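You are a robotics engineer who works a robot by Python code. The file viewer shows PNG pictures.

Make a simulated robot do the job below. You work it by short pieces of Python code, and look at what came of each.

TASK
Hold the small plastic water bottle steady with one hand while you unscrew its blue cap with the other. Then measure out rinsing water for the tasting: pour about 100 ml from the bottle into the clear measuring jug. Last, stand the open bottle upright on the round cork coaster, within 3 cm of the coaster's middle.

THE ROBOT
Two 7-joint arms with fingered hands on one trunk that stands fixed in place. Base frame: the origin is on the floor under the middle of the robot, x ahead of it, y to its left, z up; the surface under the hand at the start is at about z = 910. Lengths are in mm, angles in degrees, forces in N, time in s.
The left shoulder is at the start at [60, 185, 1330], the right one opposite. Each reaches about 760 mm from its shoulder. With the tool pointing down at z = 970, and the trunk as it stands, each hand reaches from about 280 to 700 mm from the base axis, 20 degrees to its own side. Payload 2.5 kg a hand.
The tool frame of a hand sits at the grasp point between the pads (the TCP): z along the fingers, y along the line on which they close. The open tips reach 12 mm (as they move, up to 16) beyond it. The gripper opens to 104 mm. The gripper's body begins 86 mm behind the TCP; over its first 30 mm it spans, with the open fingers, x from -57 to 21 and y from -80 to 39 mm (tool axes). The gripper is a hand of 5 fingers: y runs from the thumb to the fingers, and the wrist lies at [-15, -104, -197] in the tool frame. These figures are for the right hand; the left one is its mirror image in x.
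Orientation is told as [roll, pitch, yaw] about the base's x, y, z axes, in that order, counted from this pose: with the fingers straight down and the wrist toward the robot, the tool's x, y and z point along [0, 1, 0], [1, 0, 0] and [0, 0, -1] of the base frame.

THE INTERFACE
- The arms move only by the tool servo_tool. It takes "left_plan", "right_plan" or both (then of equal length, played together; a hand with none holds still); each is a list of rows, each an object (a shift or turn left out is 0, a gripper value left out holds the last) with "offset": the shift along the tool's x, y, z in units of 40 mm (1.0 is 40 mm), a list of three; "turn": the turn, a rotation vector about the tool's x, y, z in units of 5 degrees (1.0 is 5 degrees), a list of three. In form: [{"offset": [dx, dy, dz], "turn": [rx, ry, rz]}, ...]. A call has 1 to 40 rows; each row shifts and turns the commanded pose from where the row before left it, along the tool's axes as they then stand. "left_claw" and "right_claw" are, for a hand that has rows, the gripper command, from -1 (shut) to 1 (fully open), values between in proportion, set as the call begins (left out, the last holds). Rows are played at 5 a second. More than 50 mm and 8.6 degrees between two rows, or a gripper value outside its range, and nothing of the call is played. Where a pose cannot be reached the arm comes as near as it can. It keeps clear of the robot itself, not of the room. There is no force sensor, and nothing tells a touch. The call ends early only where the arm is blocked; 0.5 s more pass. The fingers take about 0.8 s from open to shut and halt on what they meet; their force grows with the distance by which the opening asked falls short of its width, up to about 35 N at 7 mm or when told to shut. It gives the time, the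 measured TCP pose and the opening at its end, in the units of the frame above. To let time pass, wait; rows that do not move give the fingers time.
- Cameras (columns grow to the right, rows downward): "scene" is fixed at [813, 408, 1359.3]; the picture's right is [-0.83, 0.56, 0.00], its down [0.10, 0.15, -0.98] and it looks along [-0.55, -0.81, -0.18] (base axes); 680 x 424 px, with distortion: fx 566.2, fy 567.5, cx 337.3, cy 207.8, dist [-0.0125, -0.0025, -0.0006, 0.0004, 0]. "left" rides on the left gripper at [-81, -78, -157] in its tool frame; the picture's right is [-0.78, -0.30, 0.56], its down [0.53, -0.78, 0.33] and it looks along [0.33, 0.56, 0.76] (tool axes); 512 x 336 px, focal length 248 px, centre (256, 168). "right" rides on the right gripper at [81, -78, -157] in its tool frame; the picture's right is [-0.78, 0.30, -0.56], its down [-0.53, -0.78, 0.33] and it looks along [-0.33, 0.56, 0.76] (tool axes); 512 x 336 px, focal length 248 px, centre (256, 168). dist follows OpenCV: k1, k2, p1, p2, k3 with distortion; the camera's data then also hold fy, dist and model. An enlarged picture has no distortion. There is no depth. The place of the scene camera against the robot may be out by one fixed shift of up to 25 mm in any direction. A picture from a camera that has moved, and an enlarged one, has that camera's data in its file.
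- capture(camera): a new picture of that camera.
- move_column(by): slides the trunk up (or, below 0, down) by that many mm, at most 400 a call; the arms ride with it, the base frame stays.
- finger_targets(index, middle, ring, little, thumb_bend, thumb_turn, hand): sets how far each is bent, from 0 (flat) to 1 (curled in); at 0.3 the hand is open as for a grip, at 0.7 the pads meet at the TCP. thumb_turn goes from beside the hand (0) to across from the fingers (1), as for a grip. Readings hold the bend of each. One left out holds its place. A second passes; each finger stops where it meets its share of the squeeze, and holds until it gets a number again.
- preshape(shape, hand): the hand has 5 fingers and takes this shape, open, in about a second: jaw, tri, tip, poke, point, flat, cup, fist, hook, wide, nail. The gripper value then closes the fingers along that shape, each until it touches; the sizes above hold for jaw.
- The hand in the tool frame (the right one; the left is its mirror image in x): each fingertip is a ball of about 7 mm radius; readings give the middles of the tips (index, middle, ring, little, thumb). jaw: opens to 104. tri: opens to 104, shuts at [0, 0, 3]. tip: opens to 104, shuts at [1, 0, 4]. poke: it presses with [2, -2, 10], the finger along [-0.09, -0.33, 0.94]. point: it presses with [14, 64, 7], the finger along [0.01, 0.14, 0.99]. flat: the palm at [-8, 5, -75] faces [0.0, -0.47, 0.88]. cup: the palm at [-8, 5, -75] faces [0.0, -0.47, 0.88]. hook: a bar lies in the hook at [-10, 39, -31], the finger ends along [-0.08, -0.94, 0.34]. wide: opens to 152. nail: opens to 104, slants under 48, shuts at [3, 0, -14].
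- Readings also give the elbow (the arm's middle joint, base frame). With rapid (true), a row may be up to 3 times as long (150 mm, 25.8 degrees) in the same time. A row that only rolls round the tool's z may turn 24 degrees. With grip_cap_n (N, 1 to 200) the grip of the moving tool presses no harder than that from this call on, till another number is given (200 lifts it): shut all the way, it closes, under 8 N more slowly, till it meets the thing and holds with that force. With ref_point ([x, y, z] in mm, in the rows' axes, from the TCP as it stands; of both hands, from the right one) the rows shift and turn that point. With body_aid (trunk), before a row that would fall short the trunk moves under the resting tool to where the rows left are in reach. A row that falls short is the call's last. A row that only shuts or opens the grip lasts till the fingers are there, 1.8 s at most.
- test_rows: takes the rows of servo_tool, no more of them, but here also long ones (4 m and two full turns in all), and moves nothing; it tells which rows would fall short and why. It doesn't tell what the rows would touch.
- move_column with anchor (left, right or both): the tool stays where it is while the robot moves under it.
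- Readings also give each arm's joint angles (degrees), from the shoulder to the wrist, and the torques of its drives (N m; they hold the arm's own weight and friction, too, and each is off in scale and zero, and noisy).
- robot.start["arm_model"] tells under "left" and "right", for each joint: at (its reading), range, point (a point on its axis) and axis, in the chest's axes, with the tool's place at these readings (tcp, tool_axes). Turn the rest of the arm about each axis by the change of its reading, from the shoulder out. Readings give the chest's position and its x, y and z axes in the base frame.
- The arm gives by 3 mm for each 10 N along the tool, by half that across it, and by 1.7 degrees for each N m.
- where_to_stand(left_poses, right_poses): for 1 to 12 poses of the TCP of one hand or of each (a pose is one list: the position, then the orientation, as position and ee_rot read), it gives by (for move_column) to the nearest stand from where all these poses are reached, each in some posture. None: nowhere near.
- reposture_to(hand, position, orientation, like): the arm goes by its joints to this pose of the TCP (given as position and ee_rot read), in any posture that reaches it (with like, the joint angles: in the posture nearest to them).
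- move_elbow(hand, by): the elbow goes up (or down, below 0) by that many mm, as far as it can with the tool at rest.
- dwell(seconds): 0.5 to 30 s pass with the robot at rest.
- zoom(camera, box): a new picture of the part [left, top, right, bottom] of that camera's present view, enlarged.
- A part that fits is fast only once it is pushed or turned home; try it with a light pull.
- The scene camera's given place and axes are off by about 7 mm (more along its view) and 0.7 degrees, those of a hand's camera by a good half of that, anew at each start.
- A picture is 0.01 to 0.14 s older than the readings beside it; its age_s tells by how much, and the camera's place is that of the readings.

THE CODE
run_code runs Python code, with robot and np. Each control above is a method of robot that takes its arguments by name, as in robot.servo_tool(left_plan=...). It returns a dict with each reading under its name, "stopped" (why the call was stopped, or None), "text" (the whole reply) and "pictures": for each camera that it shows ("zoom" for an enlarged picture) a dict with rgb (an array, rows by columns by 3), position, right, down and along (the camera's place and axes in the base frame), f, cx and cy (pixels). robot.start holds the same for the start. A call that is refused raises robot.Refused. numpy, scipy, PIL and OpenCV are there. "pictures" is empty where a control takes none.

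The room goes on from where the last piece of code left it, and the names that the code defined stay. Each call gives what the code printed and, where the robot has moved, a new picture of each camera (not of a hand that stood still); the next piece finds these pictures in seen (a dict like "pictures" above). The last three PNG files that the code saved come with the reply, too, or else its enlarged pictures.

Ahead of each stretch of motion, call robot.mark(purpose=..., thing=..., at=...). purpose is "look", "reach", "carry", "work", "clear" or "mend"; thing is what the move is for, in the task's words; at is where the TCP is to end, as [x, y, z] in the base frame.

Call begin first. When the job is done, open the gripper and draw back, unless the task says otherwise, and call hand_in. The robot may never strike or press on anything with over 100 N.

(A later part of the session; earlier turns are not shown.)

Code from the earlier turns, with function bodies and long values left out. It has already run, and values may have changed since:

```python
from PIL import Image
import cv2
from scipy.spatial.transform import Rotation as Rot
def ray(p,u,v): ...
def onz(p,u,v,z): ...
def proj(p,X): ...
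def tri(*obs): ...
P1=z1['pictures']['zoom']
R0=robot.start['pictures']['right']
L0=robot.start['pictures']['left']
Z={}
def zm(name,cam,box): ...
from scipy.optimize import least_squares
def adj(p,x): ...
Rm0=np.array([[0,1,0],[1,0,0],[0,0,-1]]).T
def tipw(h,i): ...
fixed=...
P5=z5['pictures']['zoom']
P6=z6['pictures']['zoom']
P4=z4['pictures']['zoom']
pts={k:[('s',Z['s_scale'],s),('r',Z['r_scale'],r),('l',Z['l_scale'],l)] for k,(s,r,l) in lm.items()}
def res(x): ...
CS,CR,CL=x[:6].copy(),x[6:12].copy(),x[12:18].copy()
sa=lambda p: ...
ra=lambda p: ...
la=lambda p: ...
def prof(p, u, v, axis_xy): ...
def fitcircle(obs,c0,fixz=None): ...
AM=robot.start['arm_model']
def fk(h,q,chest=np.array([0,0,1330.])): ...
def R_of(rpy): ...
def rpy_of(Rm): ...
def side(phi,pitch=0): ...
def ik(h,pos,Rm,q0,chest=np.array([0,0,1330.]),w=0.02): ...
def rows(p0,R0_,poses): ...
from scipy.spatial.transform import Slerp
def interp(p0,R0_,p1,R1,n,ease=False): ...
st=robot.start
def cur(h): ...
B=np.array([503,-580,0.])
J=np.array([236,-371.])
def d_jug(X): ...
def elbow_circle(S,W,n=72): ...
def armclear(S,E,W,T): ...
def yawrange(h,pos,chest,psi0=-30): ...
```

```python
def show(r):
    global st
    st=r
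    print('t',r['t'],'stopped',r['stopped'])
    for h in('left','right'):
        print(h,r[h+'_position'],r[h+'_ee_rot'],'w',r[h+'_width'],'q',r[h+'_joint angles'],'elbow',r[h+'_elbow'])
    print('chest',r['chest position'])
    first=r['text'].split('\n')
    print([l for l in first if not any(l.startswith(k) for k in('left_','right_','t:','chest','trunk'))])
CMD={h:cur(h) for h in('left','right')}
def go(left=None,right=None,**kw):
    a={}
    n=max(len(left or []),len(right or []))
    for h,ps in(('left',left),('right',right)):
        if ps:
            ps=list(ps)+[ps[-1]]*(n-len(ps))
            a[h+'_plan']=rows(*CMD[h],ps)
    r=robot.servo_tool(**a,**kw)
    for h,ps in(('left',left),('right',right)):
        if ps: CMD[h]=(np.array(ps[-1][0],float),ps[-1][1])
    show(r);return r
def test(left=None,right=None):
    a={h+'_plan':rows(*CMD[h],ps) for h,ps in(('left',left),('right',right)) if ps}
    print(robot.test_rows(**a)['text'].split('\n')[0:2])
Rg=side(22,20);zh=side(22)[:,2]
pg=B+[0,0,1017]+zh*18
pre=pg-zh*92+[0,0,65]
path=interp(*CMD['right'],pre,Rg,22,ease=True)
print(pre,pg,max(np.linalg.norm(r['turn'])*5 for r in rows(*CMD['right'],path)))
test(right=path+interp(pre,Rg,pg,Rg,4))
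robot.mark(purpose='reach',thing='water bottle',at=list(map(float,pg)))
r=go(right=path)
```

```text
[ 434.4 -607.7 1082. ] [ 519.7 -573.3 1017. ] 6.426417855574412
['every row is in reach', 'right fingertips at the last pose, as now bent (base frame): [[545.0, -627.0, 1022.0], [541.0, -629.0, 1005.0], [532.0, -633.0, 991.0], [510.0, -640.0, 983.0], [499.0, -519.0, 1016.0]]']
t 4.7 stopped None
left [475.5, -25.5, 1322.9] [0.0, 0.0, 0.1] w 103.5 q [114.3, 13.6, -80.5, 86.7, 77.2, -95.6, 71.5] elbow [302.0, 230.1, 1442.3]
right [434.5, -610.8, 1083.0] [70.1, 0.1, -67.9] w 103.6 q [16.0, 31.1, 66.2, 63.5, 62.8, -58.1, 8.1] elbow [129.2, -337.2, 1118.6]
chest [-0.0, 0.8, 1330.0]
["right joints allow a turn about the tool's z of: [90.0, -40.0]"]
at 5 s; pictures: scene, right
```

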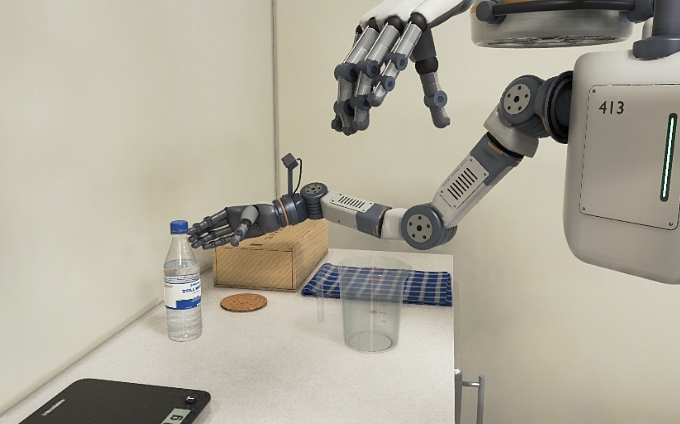

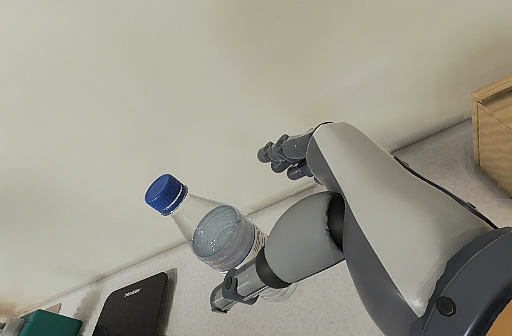

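```python
zm('r1_cap','right',[125,160,215,230])
zm('r1_bot','right',[170,190,320,315])
zm('s1','scene',[150,170,480,370])
print(st['text'])
```

```text
t: 4.7
left_position: [475.5, -25.5, 1322.9]
left_ee_rot: [0.0, 0.0, 0.1]
left_width: 103.5
left_shape: jaw
left_bend: [0.3, 0.3, 0.3, 0.3, 0.3, 0.97]
left_fingertips: [[-6.2, 58.6, 3.4], [10.9, 59.4, 3.8], [28.3, 59.5, 0.1], [42.8, 57.2, -19.4], [-0.6, -59.2, 2.1]]
left_joint angles: [114.3, 13.6, -80.5, 86.7, 77.2, -95.6, 71.5]
left_joint torques: [8.7, 0.16, 4.08, -1.01, -0.74, 0.14, -0.03]
left_elbow: [302.0, 230.1, 1442.3]
right_position: [434.5, -610.8, 1083.0]
right_ee_rot: [70.1, 0.1, -67.9]
right_width: 103.6
right_shape: jaw
right_bend: [0.3, 0.3, 0.3, 0.3, 0.3, 0.97]
right_fingertips: [[5.9, 58.0, 3.5], [-11.1, 59.4, 3.6], [-27.2, 58.8, 0.3], [-42.7, 56.2, -18.6], [0.3, -58.5, 2.2]]
right_joint angles: [16.0, 31.1, 66.2, 63.5, 62.8, -58.1, 8.1]
right_joint torques: [5.51, 7.98, 0.37, 5.08, 0.92, 0.47, -0.11]
right_elbow: [129.2, -337.2, 1118.6]
right joints allow a turn about the tool's z of: [90.0, -40.0]
trunk travel left (down, up): [-725.0, 215.0]
chest position: [-0.0, 0.8, 1330.0]
chest axes: [[1.0, 0.0, -0.0001], [0.0, 1.0, 0.0], [0.0001, 0.0, 1.0]]
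at 5 s; pictures: r1_cap.png, r1_bot.png, s1.png
```

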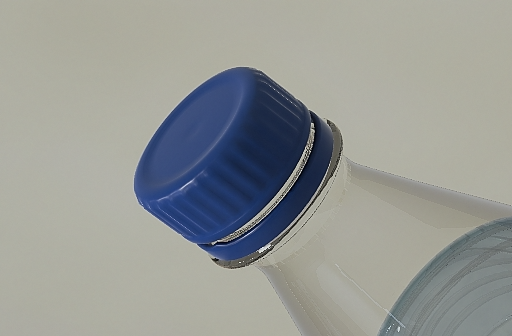

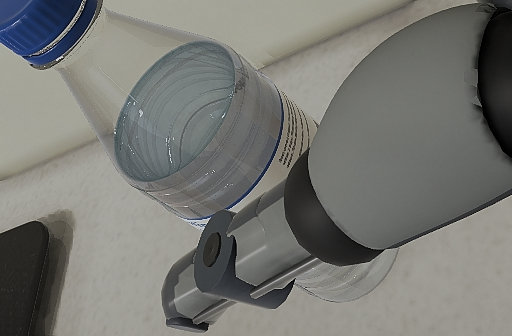

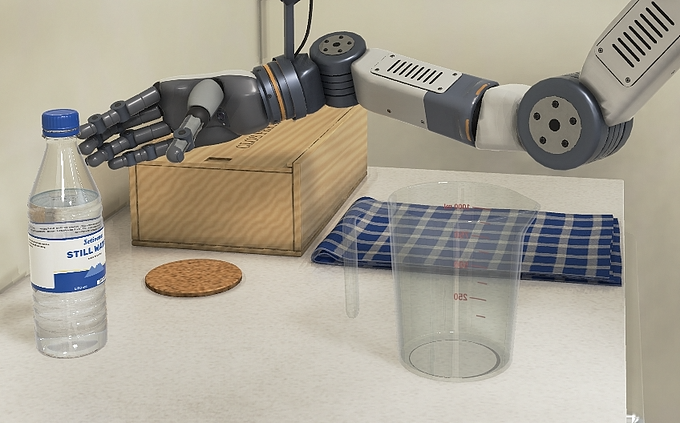

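```python
def camM(p): return np.c_[p['right'],p['down'],p['along']]
def tocam(p,c): M=camM(p);return np.r_[M.T@c[:3],M.T@c[3:]]
CRc=tocam(R0,CR);CLc=tocam(L0,CL)
def adjc(p,c): M=camM(p);return adj(p,np.r_[M@c[:3],M@c[3:]])
ra=lambda p:adjc(p,CRc);la=lambda p:adjc(p,CLc)
print('cap',tri((sa(P5),333,77),(ra(Z['r1_cap']),191,138)),tri((sa(P5),333,77),(Z['r1_cap'],191,138)),tri((ra(P6),405,113),(ra(Z['r1_cap']),191,138)))
print('water',tri((sa(Z['s_top']),346,298),(ra(Z['r1_bot']),178,112)))
def tips(h,r=None):
    r=r or st;return np.array(r[h+'_position'])+np.array(r[h+'_fingertips'])@R_of(r[h+'_ee_rot']).T
print([proj(sa(Z['s1']),t) for t in tips('right')])
print('bottom',fitcircle([(sa(Z['s_botlow']),[(335,387),(260,370),(430,369),(380,383),(295,383)]),(ra(Z['r1_bot']),[(345,302),(375,288),(392,265),(315,296)])],[505,-575,30,910]))
q=np.array(st['right_joint angles'])
for p,r_ in interp(*cur('right'),pg,Rg,6):
    q,e=ik('right',p,r_,q);P=fk('right',q)[2];print(q,P[3],P[5],round(armclear(P[1],P[3],P[5],p)))
```

```text
cap (array([ 503. , -584.3, 1127.6]), [1.7, 1.7]) (array([ 503.5, -581.9, 1127.5]), [1.1, 1.1]) (array([ 514.1, -583.5, 1123.2]), [2.0, 2.0])
water (array([ 502.8, -585.6, 1050.2]), [1.0, 1.0])
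[array([ 77.7, 132. ]), array([ 82.2, 147.1]), array([ 90.3, 159.5]), array([110.7, 163. ]), array([170.2, 153.8])]
bottom (array([ 504.9, -581.9,   25.3,  911.7]), array([-0.2, -0.2,  1.5,  0.3, -0.6, -1.6, -0.7,  0.9,  1.1]))
[ 17.9  30.4  64.7  61.1  62.4 -55.8   6.2] [ 136.7 -337.1 1119.6] [ 232.9 -579.5 1125.3] 66
[ 19.7  29.5  63.4  58.6  62.3 -53.5   4. ] [ 144.5 -333.4 1120. ] [ 247.1 -573.2 1114.3] 61
[ 21.6  28.8  62.3  55.6  62.3 -51.2   1.5] [ 152.6 -330.4 1121.3] [ 261.3 -566.8 1103.4] 56
[ 23.7  28.3  61.4  52.   62.7 -48.8  -1.5] [ 161.  -328.3 1123.7] [ 275.5 -560.5 1092.4] 52
[ 26.   28.   60.8  47.8  63.4 -46.4  -5.2] [ 169.8 -327.2 1127.5] [ 289.7 -554.2 1081.4] 47
[ 28.7  28.1  60.4  42.5  64.6 -44.   -9.8] [ 179.  -327.6 1133. ] [ 303.9 -547.8 1070.4] 44
at 5 s; pictures: none, as the robot has not moved
```

```python
B=np.array([503.5,-583,0.]);pg=B+[0,0,1017]+zh*18
S=np.array([60,-185,1330.]);p0,r0=cur('right');W0=p0+r0@[-15,-104,-197];Wg=pg+Rg@[-15,-104,-197]
for W,T in((W0,p0),(Wg,pg)):
    for k,E in elbow_circle(S,W).items():print(k,E,round(armclear(S,E,W,T)))
def ik_el(h,pos,Rm,q0,ez,chest=np.array([0,0,1330.])):
    rg=np.array(AM[h]['range'])
    def f(q):
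        p,r,P=fk(h,q,chest)
        return np.r_[p-pos,200*Rot.from_matrix(r@Rm.T).as_rotvec(),0.3*(P[3][2]-ez),0.005*(q-q0)]
    s=least_squares(f,np.clip(q0,rg[:,0]+1.01,rg[:,1]-1.01),bounds=(rg[:,0]+1,rg[:,1]-1));return s.x,np.linalg.norm(s.fun[:6])
for ez in(1160,1190,1220):
    q,e=ik_el('right',p0,r0,np.array(st['right_joint angles']),ez);print(q,fk('right',q)[2][3])
    for p,r_ in interp(p0,r0,pg,Rg,6):q,e=ik('right',p,r_,q)
    P=fk('right',q)[2];print('  end',q,e,P[3],round(armclear(P[1],P[3],P[5],p)))
```

```text
0 [ 123.1 -344.1 1120.3] 74
30 [  69.2 -372.6 1135.1] 108
60 [  34.7 -405.9 1175.5] 142
90 [  28.8 -434.9 1230.8] 163
120 [  53. -452. 1286.] 164
0 [ 164.4 -341.1 1135. ] 47
30 [ 136.9 -365.4 1143.3] 56
60 [ 122.3 -391.4 1166.2] 73
90 [ 124.5 -412.1 1197.5] 89
120 [ 142.9 -422.  1228.8] 100
[ 42.9  27.2  93.8  63.1  29.6 -76.  -10.4] [ 216.4 -326.1 1160. ]
  end [ 45.3  25.8  94.1  40.7  32.8 -55.2 -23.9] 0.003554285291986689 [ 225.4 -320.6 1164. ] 59
[ 53.3  28.7 104.5  63.1  16.1 -79.7 -19.5] [ 239.5 -331.5 1190. ]
  end [ 51.6  26.9 107.3  40.7  20.3 -57.9 -30.4] 0.0033874518065474864 [ 238.3 -324.2 1181.3] 67
[ 62.3  31.4 113.7  63.1   4.  -81.2 -28. ] [ 251.9 -341.1 1220. ]
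  end [ 57.   29.  119.1  40.7   9.3 -59.3 -36.4] 0.0033427418014613207 [ 245.8 -331.  1197.8] 72
at 5 s; pictures: none, as the robot has not moved
```

```python
def ik_E(h,pos,Rm,q0,E,chest=np.array([0,0,1330.])):
    rg=np.array(AM[h]['range'])
    def f(q):
        p,r,P=fk(h,q,chest)
        return np.r_[p-pos,200*Rot.from_matrix(r@Rm.T).as_rotvec(),0.05*(P[3]-E),0.002*(q-q0)]
    s=least_squares(f,np.clip(q0,rg[:,0]+1.01,rg[:,1]-1.01),bounds=(rg[:,0]+1,rg[:,1]-1));return s.x,np.linalg.norm(s.fun[:6])
pm=pg-zh*80+[0,0,35];Wm=pm+Rg@[-15,-104,-197]
q0=np.array(st['right_joint angles'])
qm,e=ik_E('right',pm,Rg,q0,elbow_circle(S,Wm)[90]);print(qm,e,pm)
for t in np.linspace(0,1,7):
    p,r_,P=fk('right',q0+(qm-q0)*t)
    T=p+np.array(st['right_fingertips'])@r_.T
    print(p,rpy_of(r_),P[3],'tips to bottle',np.linalg.norm(T[:,:2]-B[:2],axis=1)-39,round(armclear(P[1],P[3],P[5],p)))
q=qm
for p,r_ in interp(pm,Rg,pg,Rg,4):
    q,e=ik('right',p,r_,q);P=fk('right',q)[2];print(q,P[3],round(armclear(P[1],P[3],P[5],p)))
```

```text
[-14.4  59.8  12.2  56.5 163.  -19.3 -24.4] 0.08578665676406173 [ 446.  -606.2 1052. ]
[ 434.1 -609.7 1082.5] [ 70.2   0.1 -68. ] [ 128.8 -340.1 1119.1] tips to bottle [50.4 55.6 62.2 80.6 54.7] 71
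[ 449.4 -603.2 1114.7] [ 72.6  -7.  -64.3] [ 110.2 -356.9 1127. ] tips to bottle [34.7 40.6 47.3 64.7 45. ] 86
[ 461.1 -593.5 1131.8] [ 74.5 -10.9 -61.7] [  93.2 -372.3 1137.4] tips to bottle [19.6 25.9 32.5 49.  40.2] 101
[ 468.3 -586.1 1133.5] [ 75.8 -11.5 -60.6] [  78.  -386.3 1149.9] tips to bottle [10.6 16.7 22.9 38.3 38.8] 114
[ 469.9 -584.9 1119.9] [ 76.   -9.4 -61.2] [  65.  -399.  1164.3] tips to bottle [10.1 15.7 21.3 36.2 38.4] 123
[ 463.7 -591.6 1091.9] [ 74.2  -5.2 -63.6] [  54.3 -410.4 1180.2] tips to bottle [19.6 24.6 30.1 45.8 38.7] 129
[ 446.  -606.2 1052. ] [ 70.   0. -68.] [  46.1 -420.6 1197.3] tips to bottle [42.1 47.2 53.2 70.6 44.7] 133
[ -7.2  58.4   6.9  53.8 161.3 -18.5 -24.8] [  62.3 -416.3 1189.4] 118
[ -0.   56.6   2.1  50.4 159.4 -18.1 -25.4] [  79.9 -410.8 1182. ] 103
[  7.   54.2  -1.9  46.2 157.4 -18.3 -26.4] [  99.1 -403.8 1175.4] 89
[ 14.1  51.4  -5.   40.7 155.3 -19.1 -28. ] [ 120.7 -395.  1170.3] 75
at 5 s; pictures: none, as the robot has not moved
```

```python
for pitch,phi,gz in((20,22,1017),(22,28,1020),(24,28,1020),(24,30,1020),(25,32,1020),(22,30,1022),(22,26,1022),(26,30,1020)):
    R2=side(phi,pitch);z2_=side(phi)[:,2];p2=B+[0,0,gz]+z2_*18;W=p2+R2@[-15,-104,-197]
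    mid=p2-z2_*55+[0,0,45]
    q=q0.copy();cl=[];tb=[]
    for p,r_ in interp(p0,r0,mid,R2,4)+interp(mid,R2,p2,R2,5):
        q,e=ik('right',p,r_,q);P=fk('right',q)[2];cl.append(round(armclear(P[1],P[3],P[5],p)))
    ec=elbow_circle(S,W)
    print(pitch,phi,gz,round(np.linalg.norm(W-S)),cl,q,round(e,1),None if ec is None else round(armclear(S,ec[0],W,p2)))
    test(right=[(p2,R2)])
```

```text
20 22 1017 511 [68, 65, 63, 61, 58, 55, 51, 48, 46] [ 29.3  29.1  60.5  40.7  65.1 -43.8 -10.9] 0.0 47
['every row is in reach', 'right fingertips at the last pose, as now bent (base frame): [[546.0, -630.0, 1022.0], [541.0, -632.0, 1005.0], [533.0, -636.0, 991.0], [511.0, -643.0, 983.0], [499.0, -522.0, 1016.0]]']
22 28 1020 521 [73, 75, 78, 82, 78, 74, 71, 68, 67] [ 32.1  35.   58.5  32.1  66.1 -48.7 -15.5] 0.0 68
['every row is in reach', 'right fingertips at the last pose, as now bent (base frame): [[550.0, -625.0, 1025.0], [546.0, -628.0, 1008.0], [537.0, -633.0, 994.0], [515.0, -642.0, 987.0], [493.0, -523.0, 1019.0]]']
24 28 1020 518 [73, 75, 79, 83, 79, 76, 72, 70, 67] [ 31.3  34.4  56.8  35.   63.9 -48.3 -12.3] 0.0 68
['every row is in reach', 'right fingertips at the last pose, as now bent (base frame): [[550.0, -625.0, 1024.0], [545.0, -628.0, 1008.0], [536.0, -633.0, 995.0], [514.0, -643.0, 989.0], [493.0, -523.0, 1019.0]]']
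24 30 1020 523 [74, 78, 84, 90, 87, 83, 80, 77, 75] [ 33.2  36.9  56.8  29.8  65.1 -49.8 -16.1] 0.0 76
['every row is in reach', 'right fingertips at the last pose, as now bent (base frame): [[552.0, -623.0, 1024.0], [547.0, -627.0, 1008.0], [538.0, -632.0, 995.0], [517.0, -642.0, 989.0], [491.0, -523.0, 1019.0]]']
25 32 1020 527 [76, 82, 90, 100, 96, 92, 89, 86, 85] [ 35.2  39.5  55.8  25.   65.3 -50.9 -18.9] 0.0 86
['every row is in reach', 'right fingertips at the last pose, as now bent (base frame): [[553.0, -621.0, 1024.0], [548.0, -625.0, 1009.0], [539.0, -631.0, 995.0], [518.0, -642.0, 989.0], [488.0, -524.0, 1019.0]]']
22 30 1022 525 [74, 78, 83, 90, 86, 82, 79, 77, 76] [ 33.9  37.6  58.3  27.2  66.9 -50.3 -18.6] 0.0 77
['every row is in reach', 'right fingertips at the last pose, as now bent (base frame): [[552.0, -623.0, 1027.0], [547.0, -627.0, 1010.0], [539.0, -632.0, 996.0], [518.0, -642.0, 989.0], [491.0, -523.0, 1021.0]]']
22 26 1022 515 [71, 72, 73, 75, 72, 69, 65, 62, 60] [ 30.4  32.5  58.3  37.6  64.5 -47.3 -11.3] 0.0 61
['every row is in reach', 'right fingertips at the last pose, as now bent (base frame): [[549.0, -626.0, 1027.0], [544.0, -630.0, 1010.0], [535.0, -634.0, 996.0], [513.0, -642.0, 989.0], [495.0, -523.0, 1021.0]]']
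26 30 1020 520 [75, 79, 85, 91, 88, 84, 81, 78, 76] [ 32.3  36.2  55.1  33.   63.1 -49.5 -12.8] 0.0 76
['every row is in reach', 'right fingertips at the last pose, as now bent (base frame): [[552.0, -623.0, 1024.0], [547.0, -627.0, 1008.0], [537.0, -633.0, 995.0], [516.0, -643.0, 990.0], [491.0, -523.0, 1019.0]]']
at 5 s; pictures: scene
```

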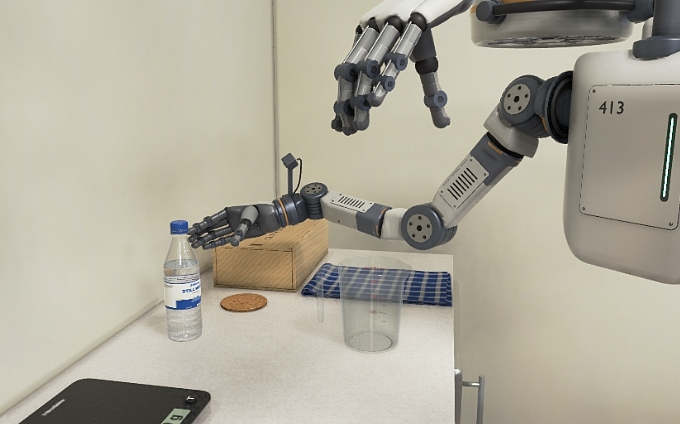

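```python
def bez(p0,R0_,pc,p1,R1,n,rfrac=1.0):
    s=Slerp([0,1],Rot.from_matrix([R0_,R1]));out=[]
    for t in np.arange(1,n+1)/n:
        t=t*t*(3-2*t)
        out.append(((1-t)**2*np.array(p0)+2*t*(1-t)*np.array(pc)+t*t*np.array(p1),s(min(1,t/rfrac)).as_matrix()))
    return out
Rg=side(29,22);zh=side(29)[:,2];pg=B+[0,0,1020]+zh*18
CMD['right']=cur('right')
path=bez(*CMD['right'],pg-zh*60+[0,0,30],pg,Rg,10,0.5)
for p,r_ in path:
    T=p+np.array(st['right_fingertips'])@r_.T;print(p,np.linalg.norm(T[:,:2]-B[:2],axis=1)-39)
robot.mark(purpose='reach',thing='water bottle',at=list(map(float,pg)))
r=go(right=path)
zm('r2_cap','right',[100,30,260,150]);zm('s2','scene',[130,180,290,350])
```

```text
[ 436.3 -610.4 1081.2] [49.5 54.8 61.3 79.6 52.8]
[ 441.4 -609.  1076.2] [45.2 50.5 56.9 74.9 49.2]
[ 449.4 -606.6 1068.9] [38.8 44.  50.2 67.6 43.7]
[ 459.7 -602.9 1060.1] [31.3 36.2 41.9 58.3 37. ]
[ 471.8 -597.9 1050.8] [24.  28.4 33.2 47.9 30.1]
[ 484.8 -592.1 1041.5] [19.9 23.1 26.3 38.1 23.5]
[ 497.5 -585.8 1033.1] [18.6 20.4 21.7 29.5 20.1]
[ 508.5 -580.1 1026.3] [20.  20.5 19.8 23.4 20.1]
[ 516.3 -575.9 1021.7] [22.4 22.  20.  20.2 21.9]
[ 519.2 -574.3 1020. ] [23.6 22.8 20.4 19.2 22.9]
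t 7.2 stopped None
left [475.4, -25.5, 1323.0] [0.0, 0.0, 0.1] w 103.5 q [114.3, 13.6, -80.5, 86.7, 77.2, -95.6, 71.5] elbow [302.0, 230.1, 1442.3]
right [519.4, -571.6, 1019.7] [68.0, -0.2, -61.0] w 103.6 q [32.2, 35.6, 58.2, 30.9, 67.1, -49.4, -16.9] elbow [180.7, -355.8, 1155.6]
chest [-0.1, 0.8, 1330.0]
["right joints allow a turn about the tool's z of: [60.0, 0.0]"]
at 7 s; pictures: scene, right, r2_cap.png, s2.png
```

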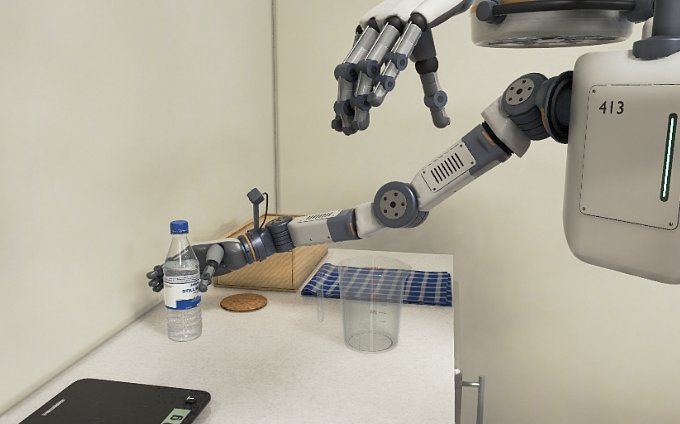

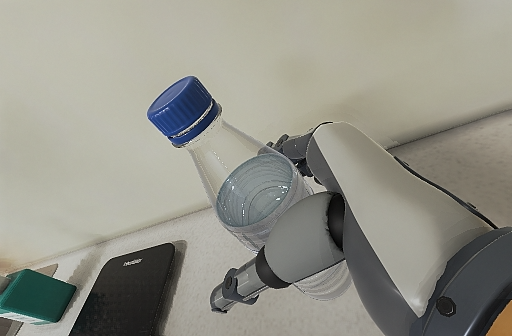

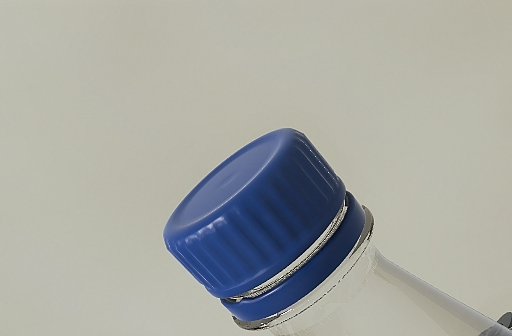

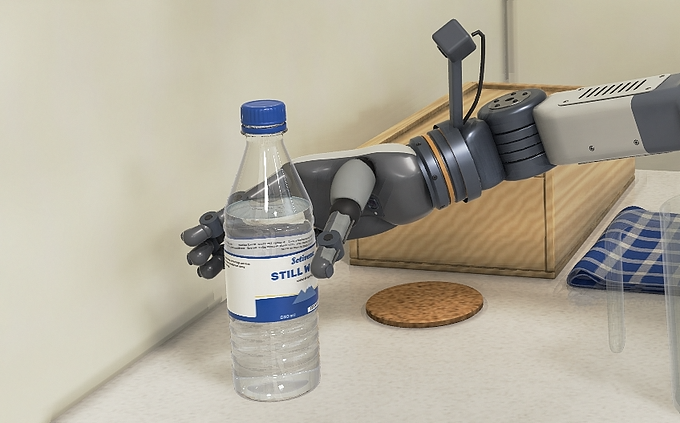

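```python
X,e=tri((sa(P5),333,77),(ra(Z['r2_cap']),226,184));print(X,e)
X2,e=tri((ra(Z['r1_cap']),191,138),(ra(Z['r2_cap']),226,184));print(X2,e)
X3,e=tri((sa(P5),333,77),(ra(Z['r1_cap']),191,138),(ra(Z['r2_cap']),226,184));print(X3,e)
p,r_=cur('right')
for X_ in(X,X2,X3):print(r_.T@(np.r_[X_[:2],p[2]]-p))
print([proj(sa(Z['s2']),t) for t in tips('right')])
print(ra(Z['r2_cap'])['position'], p+r_@[81,-78,-157])
```

```text
[ 502.4 -584.5 1127.1] [1.2, 1.2]
[ 505.9 -585.1 1127.8] [0.5, 0.5]
[ 502.9 -584.6 1127.7] [1.9, 1.5, 0.5]
[ -7.9   3.1 -19.6]
[ -6.9   5.3 -17. ]
[ -7.8   3.3 -19.2]
[array([186.5, 240.2]), array([192.8, 258.2]), array([203.7, 272.4]), array([229.6, 272.9]), array([315.2, 270.2])]
[ 380.9 -562.4 1154.5] [ 380.6 -558.8 1153.3]
at 7 s; pictures: none, as the robot has not moved
```

```python
CMD['right']=(np.array([519.2,-571.4,1019.5]),Rg)
p=CMD['right'][0]+Rg[:,1]*3
r=go(right=[(p,Rg)],right_claw=0.65)
r=go(right=[(p,Rg)],right_claw=-1,grip_cap_n=25)
print(r['right_bend'],r['right_fingertips'])
zm('r3_cap','right',[100,30,260,150]);zm('s3','scene',[130,180,290,350])
```

```text
t 7.8 stopped None
left [475.5, -25.5, 1322.9] [0.0, 0.0, 0.1] w 103.5 q [114.3, 13.6, -80.5, 86.7, 77.2, -95.6, 71.5] elbow [302.0, 230.1, 1442.3]
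right [520.7, -575.5, 1017.9] [67.9, -0.2, -61.0] w 88.5 q [33.5, 36.9, 58.3, 27.7, 67.6, -49.1, -18.8] elbow [179.5, -361.6, 1164.3]
chest [-0.1, 0.8, 1330.0]
["right joints allow a turn about the tool's z of: [60.0, 0.0]"]
t 10.1 stopped None
left [475.7, -25.6, 1322.9] [0.0, 0.0, 0.1] w 103.5 q [114.3, 13.6, -80.5, 86.7, 77.2, -95.6, 71.5] elbow [302.0, 230.1, 1442.3]
right [521.2, -575.6, 1018.2] [67.9, -0.3, -61.0] w 43.0 q [33.6, 36.9, 58.3, 27.6, 67.6, -49.0, -19.0] elbow [184.2, -361.7, 1165.3]
chest [0.1, 0.7, 1329.9]
["right joints allow a turn about the tool's z of: [60.0, 0.0]"]
[0.55, 0.51, 0.49, 0.5, 0.54, 1.0] [[5.9, 26.7, 3.7], [-12.1, 31.4, 3.0], [-28.2, 34.4, 0.0], [-42.0, 35.9, -11.8], [-0.7, -27.3, 2.8]]
at 10 s; pictures: scene, right, r3_cap.png, s3.png
```

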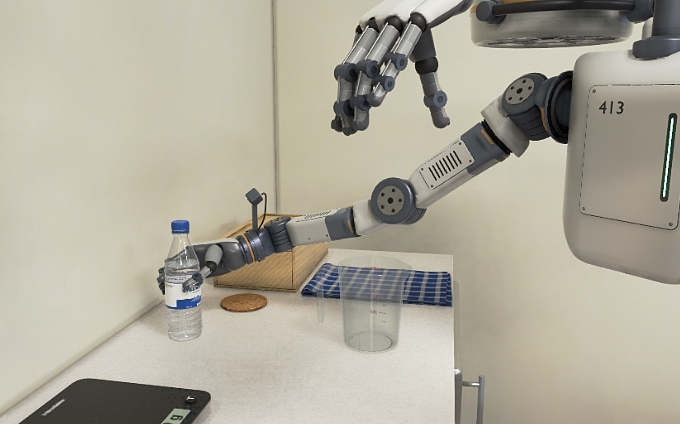

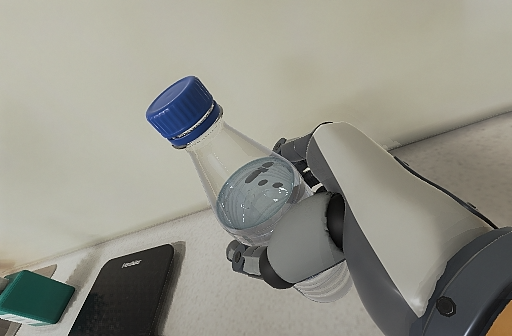

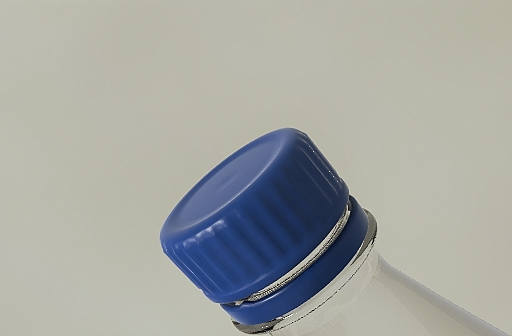

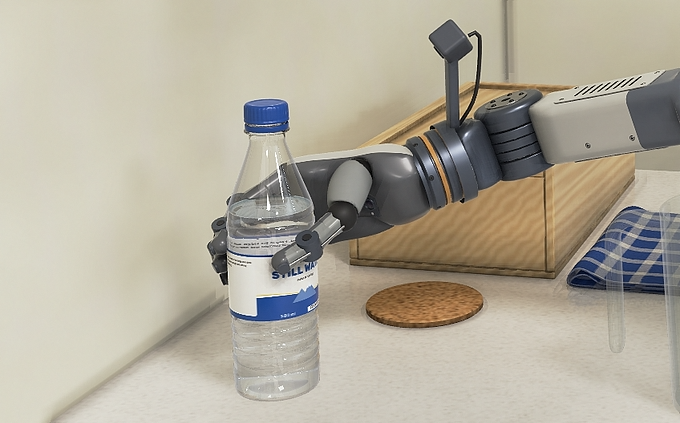

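```python
G0=cur('right')
robot.mark(purpose='carry',thing='water bottle',at=[521.,-575.,1128.])
r=robot.move_column(by=110);show(r)
for h in CMD: CMD[h]=(CMD[h][0]+[0,0,110],CMD[h][1])
print(r['right_bend'],r['right_fingertips'])
zm('r4_cap','right',[100,30,260,150]);zm('s4','scene',[120,140,280,300]);zm('r4_bot','right',[200,130,380,320])
```

```text
t 12.0 stopped None
left [476.3, -25.4, 1431.5] [0.0, 0.1, 0.1] w 103.5 q [114.4, 13.7, -80.7, 86.8, 77.4, -95.5, 71.6] elbow [301.7, 230.0, 1551.3]
right [520.3, -574.5, 1128.6] [68.1, -0.2, -61.2] w 40.9 q [33.3, 36.7, 57.8, 28.2, 67.9, -49.0, -18.3] elbow [182.2, -362.8, 1273.5]
chest [1.0, -0.6, 1439.7]
[]
[0.58, 0.53, 0.5, 0.5, 0.54, 1.0] [[4.7, 24.2, 2.6], [-11.3, 29.9, 4.3], [-27.3, 33.4, 0.5], [-42.4, 34.8, -13.0], [0.2, -25.9, 2.3]]
at 12 s; pictures: scene, right, left, r4_cap.png, s4.png, r4_bot.png
```

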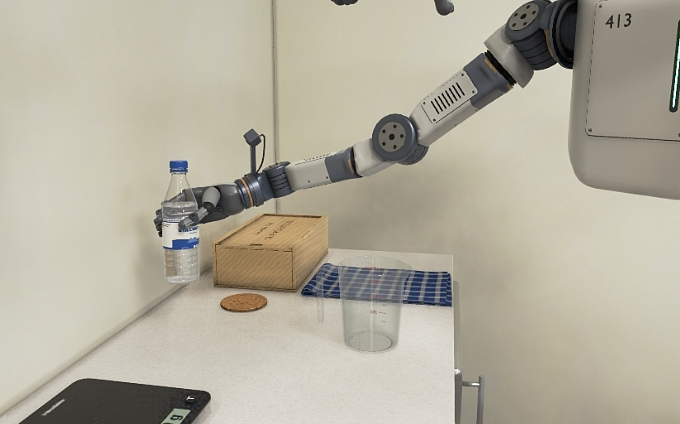

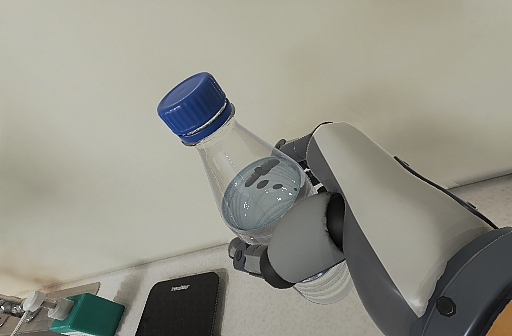

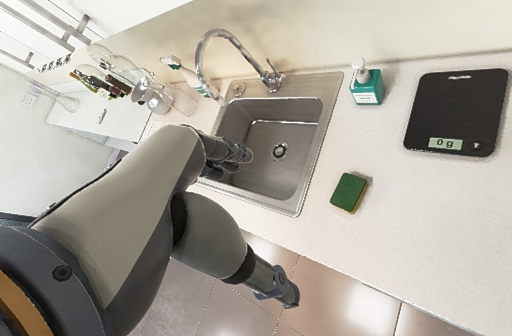

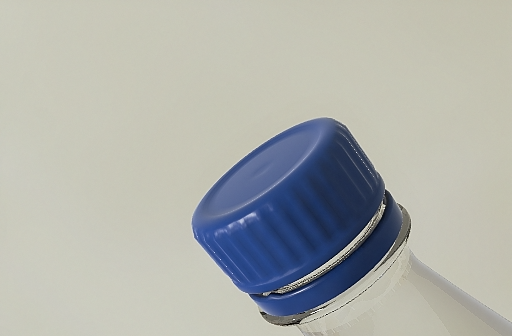

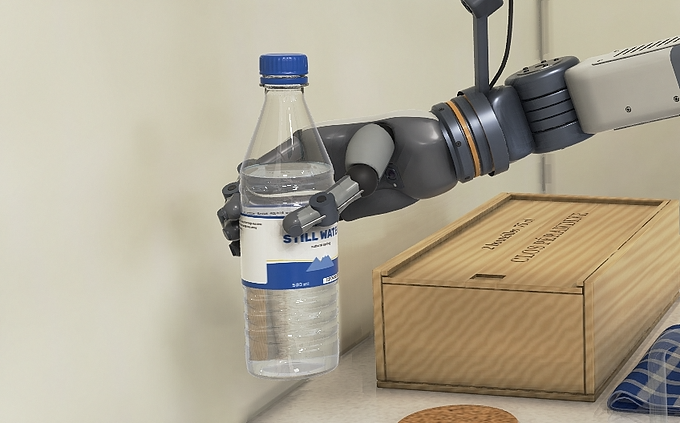

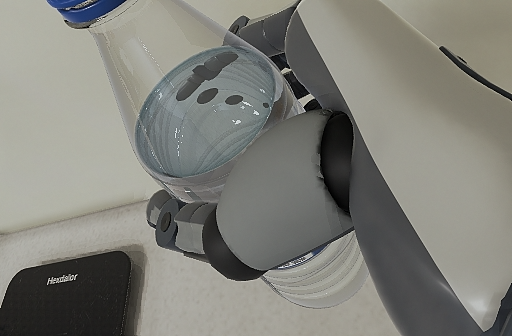

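```python
def circ(c,a,rad,n=90):
    a=a/np.linalg.norm(a);u=np.cross(a,[0.3,0.5,0.1]);u/=np.linalg.norm(u);v=np.cross(a,u);th=np.linspace(0,2*np.pi,n)
    return c+rad*(np.cos(th)[:,None]*u+np.sin(th)[:,None]*v)
def projN(p,X):
    d=X-p['position'];zz=d@p['along'];return np.c_[p['cx']+p['f']*(d@p['right'])/zz,p['cy']+p['f']*(d@p['down'])/zz]
# profile: depth below cap top, radius
PROF=[(1.5,15.2),(12.5,15.3),(19,16.1),(26,12.5),(36.5,15.6),(51,21.2),(66.5,27.5),(75,30.1),(87,31.3),(104,31.9),(145,32),(185,31.2),(210,30.2),(215.5,27)]
def overlay(name,p,top,ax,extra=[]):
    im=p['rgb'].copy()
    for d,rad in PROF:
        cv2.polylines(im,[np.round(projN(p,circ(top-ax*d,ax,rad))*16).astype(np.int32)],False,(255,0,0),1,cv2.LINE_AA,4)
    for X in extra: cv2.circle(im,tuple(np.round(proj(p,X)).astype(int)),3,(0,255,0),-1)
    Image.fromarray(im).save(name+'.png')
def raydist(p,uv,top,ax):
    o,d=ray(p,*uv);n=np.cross(d,ax);nn=np.linalg.norm(n);n/=nn
    A=np.c_[d,-ax];t=np.linalg.lstsq(A,top-o,rcond=None)[0]
    return (o-top)@n,-t[1]
def fitbottle(tops,sil,top0,ax0):
    D=[a for a,b in PROF];RR=[b for a,b in PROF]
    def mk(x): return x[:3],Rot.from_rotvec(np.radians([x[3],x[4],0])).apply(ax0)
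    def f(x):
        top,ax=mk(x);r=[]
        for p,uv in tops:
            o,d=ray(p,*uv);v=top-o;r+=list(v-d*(v@d))
        for p,a,b in sil:
            r1,d1=raydist(p,a,top,ax);r2,d2=raydist(p,b,top,ax)
            r.append(((abs(r1)-np.interp(d1,D,RR))-(abs(r2)-np.interp(d2,D,RR)))/2 if r1*r2<0 else (r1+r2)/2)
        return np.array(r)
    s=least_squares(f,np.r_[top0,0,0]);return (*mk(s.x),s.fun)
top,ax,e=fitbottle([(sa(Z['s4']),(283,57)),(ra(Z['r4_cap']),(263,167))],[(sa(Z['s4']),(246,350),(339,350)),(sa(Z['s4']),(243,280),(339,280)),(ra(Z['r4_bot']),(270,284),(364,255)),(ra(Z['r4_bot']),(137,165),(255,50))],[500,-585,1238],np.array([0,0,1.]))
p,r_=cur('right')
np.set_printoptions(precision=3,suppress=True)
print(top,ax,e,'tool',r_.T@(top-p),r_.T@ax, 'tilt',np.degrees(np.arccos(ax[2])))
overlay('o1',sa(Z['s4']),top,ax,tips('right'));overlay('o2',ra(Z['r4_bot']),top,ax,tips('right'));overlay('o3',ra(Z['r4_cap']),top,ax)
for t in tips('right'):
    v=t-top;print(np.linalg.norm(v-ax*(v@ax)),v@ax)
```

```text
[ 495.701 -591.412 1234.924] [-0.028 -0.042  0.999] [ 0.486 -0.522  3.097 -0.566  0.653 -3.101  0.343 -0.449 -0.064  0.155] tool [ 87.562   3.341 -67.214] [ 0.91   0.027 -0.414] tilt 2.8964259251458278
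37.595402800966376 -103.73926709696153
38.32202321321774 -118.84782860833917
36.42969578526018 -131.73819356747686
35.51137788340061 -139.84979754313474
37.768641405468486 -109.05469465957555
at 12 s; pictures: o1.png, o2.png, o3.png
```

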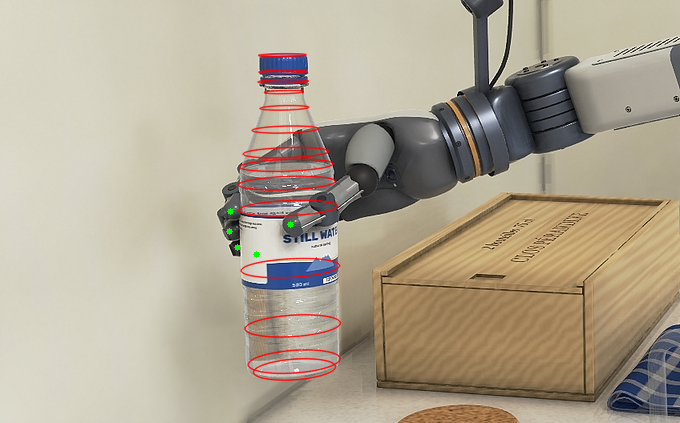

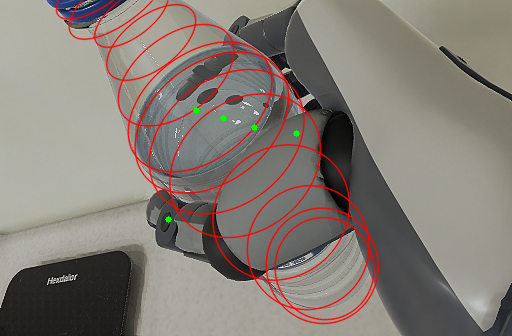

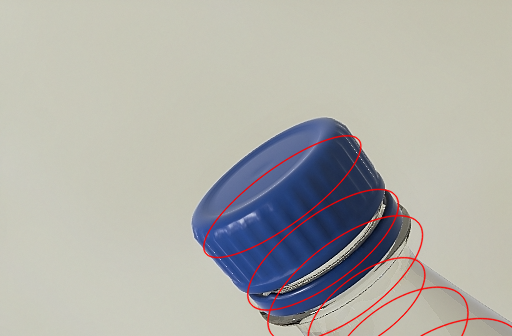

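```python
np.set_printoptions(precision=1,suppress=True)
top_t=r_.T@(top-p)+np.array([1.5,0,0]);ax_t=r_.T@ax
def upright(phi,ax_t):
    R1=side(phi,22);a=R1@ax_t;v=np.cross(a,[0,0,1]);ang=np.arcsin(np.linalg.norm(v))
    return Rot.from_rotvec(v/np.linalg.norm(v)*ang).as_matrix()@R1
for U in ([395,-85,1215],[400,-60,1215],[380,-80,1215]):
    U=np.array(U,float)
    RU=upright(55,ax_t);pU=U-RU@top_t
    test(right=interp(*CMD['right'],pU,RU,8))
    for a0,a1 in((-150,50),(-170,70)):
        pl=interp(*CMD['left'],U+[0,0,50],R_of([0,0,a0]),6)+[(U,R_of([0,0,a])) for a in range(a0,a1+1,10)]
        print(U,a0,a1,robot.test_rows(left_plan=rows(*CMD['left'],pl))['text'].split('\n')[0])
```

```text
['every row is in reach', 'right fingertips at the last pose, as now bent (base frame): [[432.0, -75.0, 1109.0], [433.0, -83.0, 1094.0], [432.0, -95.0, 1081.0], [422.0, -110.0, 1072.0], [390.0, -49.0, 1103.0]]']
[ 395.  -85. 1215.] -150 50 every row is in reach
[ 395.  -85. 1215.] -170 70 every row is in reach
['every row is in reach', 'right fingertips at the last pose, as now bent (base frame): [[437.0, -50.0, 1109.0], [438.0, -58.0, 1094.0], [437.0, -70.0, 1081.0], [427.0, -85.0, 1071.0], [394.0, -24.0, 1103.0]]']
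[ 400.  -60. 1215.] -150 50 every row is in reach
[ 400.  -60. 1215.] -170 70 every row is in reach
['every row is in reach', 'right fingertips at the last pose, as now bent (base frame): [[417.0, -70.0, 1108.0], [418.0, -78.0, 1094.0], [417.0, -90.0, 1081.0], [407.0, -105.0, 1071.0], [374.0, -44.0, 1103.0]]']
[ 380.  -80. 1215.] -150 50 every row is in reach
[ 380.  -80. 1215.] -170 70 every row is in reach
at 12 s; pictures: scene
```

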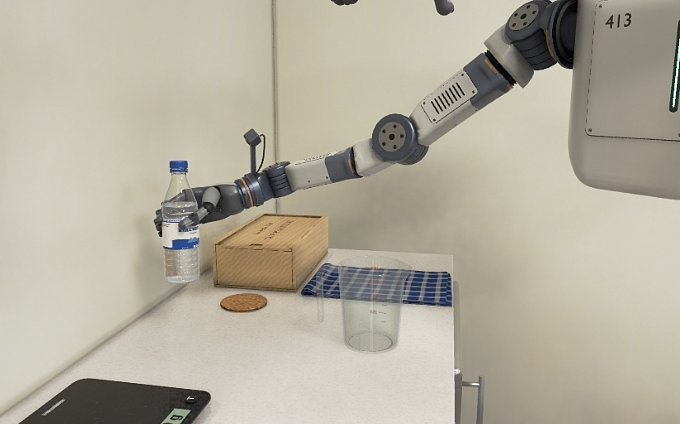

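```python
U=np.array([400,-70,1215.])
RU=upright(55,ax_t);pU=U-RU@top_t
pr=interp(*CMD['right'],pU,RU,29,ease=True)
pl=interp(*CMD['left'],U+[0,0,45],R_of([0,0,-160]),29,ease=True)
test(left=pl,right=pr)
robot.mark(purpose='carry',thing='water bottle',at=list(map(float,pU)))
r=robot.preshape(shape='tri',hand='left');show(r);print(r['left_bend'],r['left_fingertips'])
r=go(left=pl,right=pr,left_claw=0.15)
print(r['left_bend'],r['left_fingertips']);print(r['right_bend'],r['right_fingertips'])
```

```text
['every row is in reach', 'left fingertips at the last pose, as now bent (base frame): [[342.0, -84.0, 1257.0], [347.0, -100.0, 1256.0], [352.0, -117.0, 1260.0], [360.0, -130.0, 1279.0], [454.0, -50.0, 1258.0]]']
t 12.9 stopped None
left [474.5, -26.8, 1432.4] [0.0, 0.0, 0.1] w 102.2 q [114.5, 13.5, -80.6, 86.5, 77.4, -95.6, 71.5] elbow [303.8, 229.0, 1553.0]
right [520.2, -574.5, 1128.9] [68.3, -0.2, -61.0] w 40.9 q [33.3, 36.8, 57.8, 28.1, 67.9, -49.0, -18.4] elbow [182.2, -362.8, 1273.5]
chest [0.8, -0.5, 1439.7]
[]
[0.31, 0.3, 0.92, 0.92, 0.3, 0.97] [[-9.4, 57.0, 2.9], [8.2, 59.5, 3.9], [24.7, -6.8, -50.2], [36.8, -7.8, -55.2], [-0.6, -59.2, 2.1]]
t 19.2 stopped None
left [398.5, -70.2, 1262.1] [-0.1, 0.0, -160.2] w 58.8 q [88.8, -4.6, -82.2, 48.0, 120.2, -104.8, -101.5] elbow [328.3, 140.7, 1438.6]
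right [415.7, -49.7, 1104.8] [65.4, -1.5, -35.1] w 40.0 q [-25.0, -1.3, -8.8, 115.1, 15.9, -20.3, 51.4] elbow [-35.6, -176.0, 1188.3]
chest [0.2, 0.6, 1440.5]
["left joints allow a turn about the tool's z of: [20.0, -260.0]", "right joints allow a turn about the tool's z of: [0.0, -300.0]"]
[0.47, 0.47, 0.95, 0.96, 0.48, 1.0] [[-8.3, 36.9, 4.4], [9.2, 37.6, 3.8], [25.0, -6.7, -55.1], [37.0, -8.0, -62.3], [0.2, -37.7, 3.5]]
[0.57, 0.54, 0.5, 0.51, 0.54, 1.0] [[4.7, 24.2, 2.6], [-11.6, 29.2, 3.8], [-27.3, 33.4, 0.5], [-42.4, 34.8, -13.0], [0.2, -25.9, 2.3]]
at 19 s; pictures: scene, right, left
```

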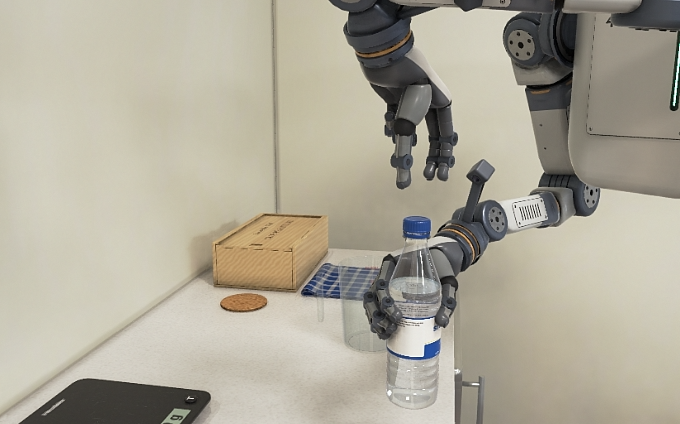

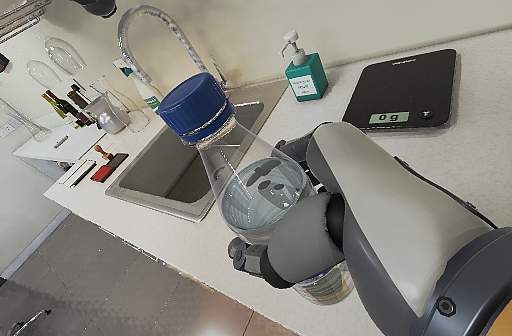

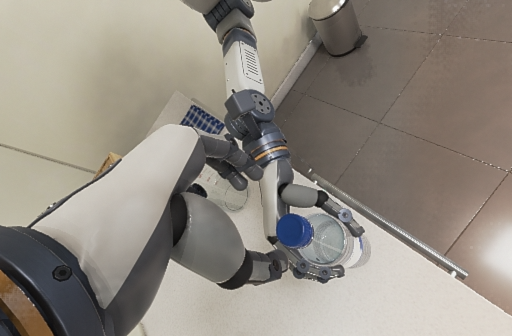

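```python
zm('s5_cap','scene',[365,140,475,260]);zm('l5','left',[250,185,390,290]);zm('s5','scene',[340,205,490,415]);zm('r5_cap','right',[100,30,260,150]);zm('r5_bot','right',[200,130,380,320])
ST5=st
for n in('s5_cap','l5','s5'):Image.fromarray(Z[n]['rgb']).save(n+'.png')
```

```text
at 19 s; pictures: s5_cap.png, l5.png, s5.png
```

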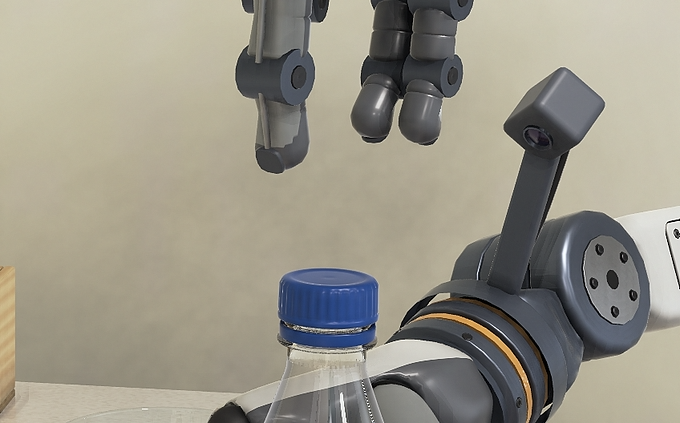

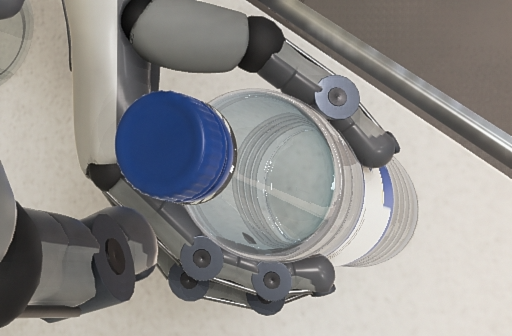

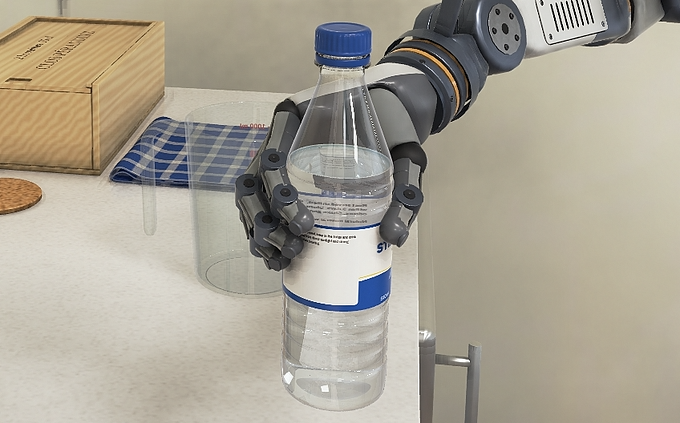

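View /workdir/runs/start0/r5_cap.png

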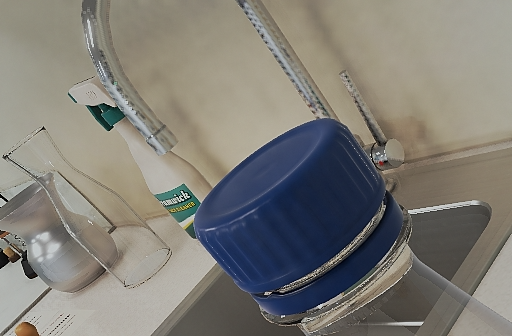

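```python
tl=tips('left');tr=tips('right')
FIX=[('s',Z['s_hands'],X,uv) for X,uv in fixed]
FIX+=[('s',Z['s5_cap'],tl[4],(282,152)),('s',Z['s5_cap'],tl[0],(372,122)),('s',Z['s5_cap'],tl[1],(420,124)),('s',Z['s5'],tr[4],(394,232)),('s',Z['s5'],tr[0],(300,222)),('s',Z['s5'],tr[1],(290,244)),('l',Z['l5'],tr[4],(378,150)),('l',Z['l5'],tr[0],(316,273))]
T2=np.array([519.4,-571.6,1019.7])+np.array(robot.start['right_fingertips'])@R_of([68,-.2,-61]).T
FIX+=[('s',Z['s2'],T2[4],(323,268)),('s',Z['s2'],T2[0],(191,237)),('s',Z['s2'],T2[1],(197,256))]
pts['cap0']=[('s',P5,(333,77)),('r',Z['r1_cap'],(191,138)),('r',Z['r2_cap'],(226,184))]
pts['cap4']=[('s',Z['s4'],(283,57)),('r',Z['r4_cap'],(263,167))]
pts['cap5']=[('s',Z['s5_cap'],(328,277)),('r',Z['r5_cap'],(265,168)),('l',Z['l5'],(161,143))]
def bundle():
    global CS,CRc,CLc
    keys=list(pts)
    def cam(c,p,x): return adj(p,x[0:6]) if c=='s' else adjc(p,x[6:12] if c=='r' else x[12:18])
    def rr(p,uv,X,s):
        o,d=ray(p,*uv);v=X-o;L=np.linalg.norm(v);return (v-d*(v@d))/np.hypot(s,L*0.0015)
    def res(x):
        r=list(x[0:3]/16)+list(x[3:6]/0.6)+list(x[6:9]/3)+list(x[9:12]/0.35)+list(x[12:15]/3)+list(x[15:18]/0.35)
        for c,p,X,uv in FIX:r+=list(rr(cam(c,p,x),uv,X,1.6))
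        for i,k in enumerate(keys):
            for c,p,uv in pts[k]: r+=list(rr(cam(c,p,x),uv,x[18+3*i:21+3*i],(0.3 if c=='s' else 1.0)*(3 if k in('coaster','jug') else 1)))
        return np.array(r)
    x0=np.r_[CS,CRc,CLc,np.concatenate([tri(*[(p,*uv) for c,p,uv in pts[k]])[0] for k in keys])]
    s=least_squares(res,x0);x=s.x;CS,CRc,CLc=x[:6],x[6:12],x[12:18]
    with np.printoptions(precision=2):
        print(x[:18].reshape(3,6),s.cost);print(np.linalg.norm(s.fun[18:].reshape(-1,3),axis=1))
    return {k:x[18+3*i:21+3*i] for i,k in enumerate(keys)}
PT=bundle();print(PT)
top,ax,e=fitbottle([(sa(Z['s5_cap']),(328,277)),(ra(Z['r5_cap']),(265,168)),(la(Z['l5']),(161,143))],[(sa(Z['s5']),(281,365),(386,370)),(sa(Z['s5']),(283,285),(391,285)),(ra(Z['r5_bot']),(270,284),(364,255)),(la(Z['l5']),(255,89),(255,262)),(la(Z['l5']),(380,156),(370,263))][:4],PT['cap5'],np.array([0,0,1.]))
with np.printoptions(precision=3):print(top,ax,e)
overlay('o1',sa(Z['s5']),top,ax,tr);overlay('o2',la(Z['l5']),top,ax,list(tr)+list(tl));overlay('o3',sa(Z['s5_cap']),top,ax,tl)
```

```text
[[  9.27 -14.19 -14.42   0.41  -0.1    0.32]
 [  0.94   0.57   1.19   0.41   0.16  -0.28]
 [ -0.5    0.25  -1.43   0.04   0.25   0.16]] 78.11956919234997
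[1.65 0.72 0.44 0.71 0.93 1.17 8.22 8.21 0.43 0.67 0.35 0.29 0.43 1.1
 0.56 0.34 0.05 0.12 0.15 0.24 0.15 0.38 0.21 0.37 0.21 0.21 0.44 0.65
 0.05 0.42 0.38 0.74 1.11 0.05 0.09 0.07 0.37 0.37 1.19 0.76 0.52 0.41
 0.36]
{'T': array([ 587.1, -324.1,  931.1]), 'd1': array([ 612.2, -315.5,  928. ]), 'd2': array([ 595.6, -298.9,  927.8]), 'H': array([ 764.6, -395.2,  928.8]), 'r': array([ 735.5, -422.9,  928.5]), 'coaster': array([ 337.7, -687.9,  908.8]), 'jug': array([ 233.4, -372.2,  909.4]), 'cap0': array([ 505.8, -584.3, 1126. ]), 'cap4': array([ 499.2, -591.9, 1234.8]), 'cap5': array([ 404.8,  -68.4, 1212.4])}
[ 404.197  -68.551 1212.371] [0.017 0.008 1.   ] [-0.214  0.316 -0.43   0.014  0.146  0.176 -0.71  -0.401  0.333  1.634
  0.709  0.948  2.086]
at 19 s; pictures: o1.png, o2.png, o3.png
```

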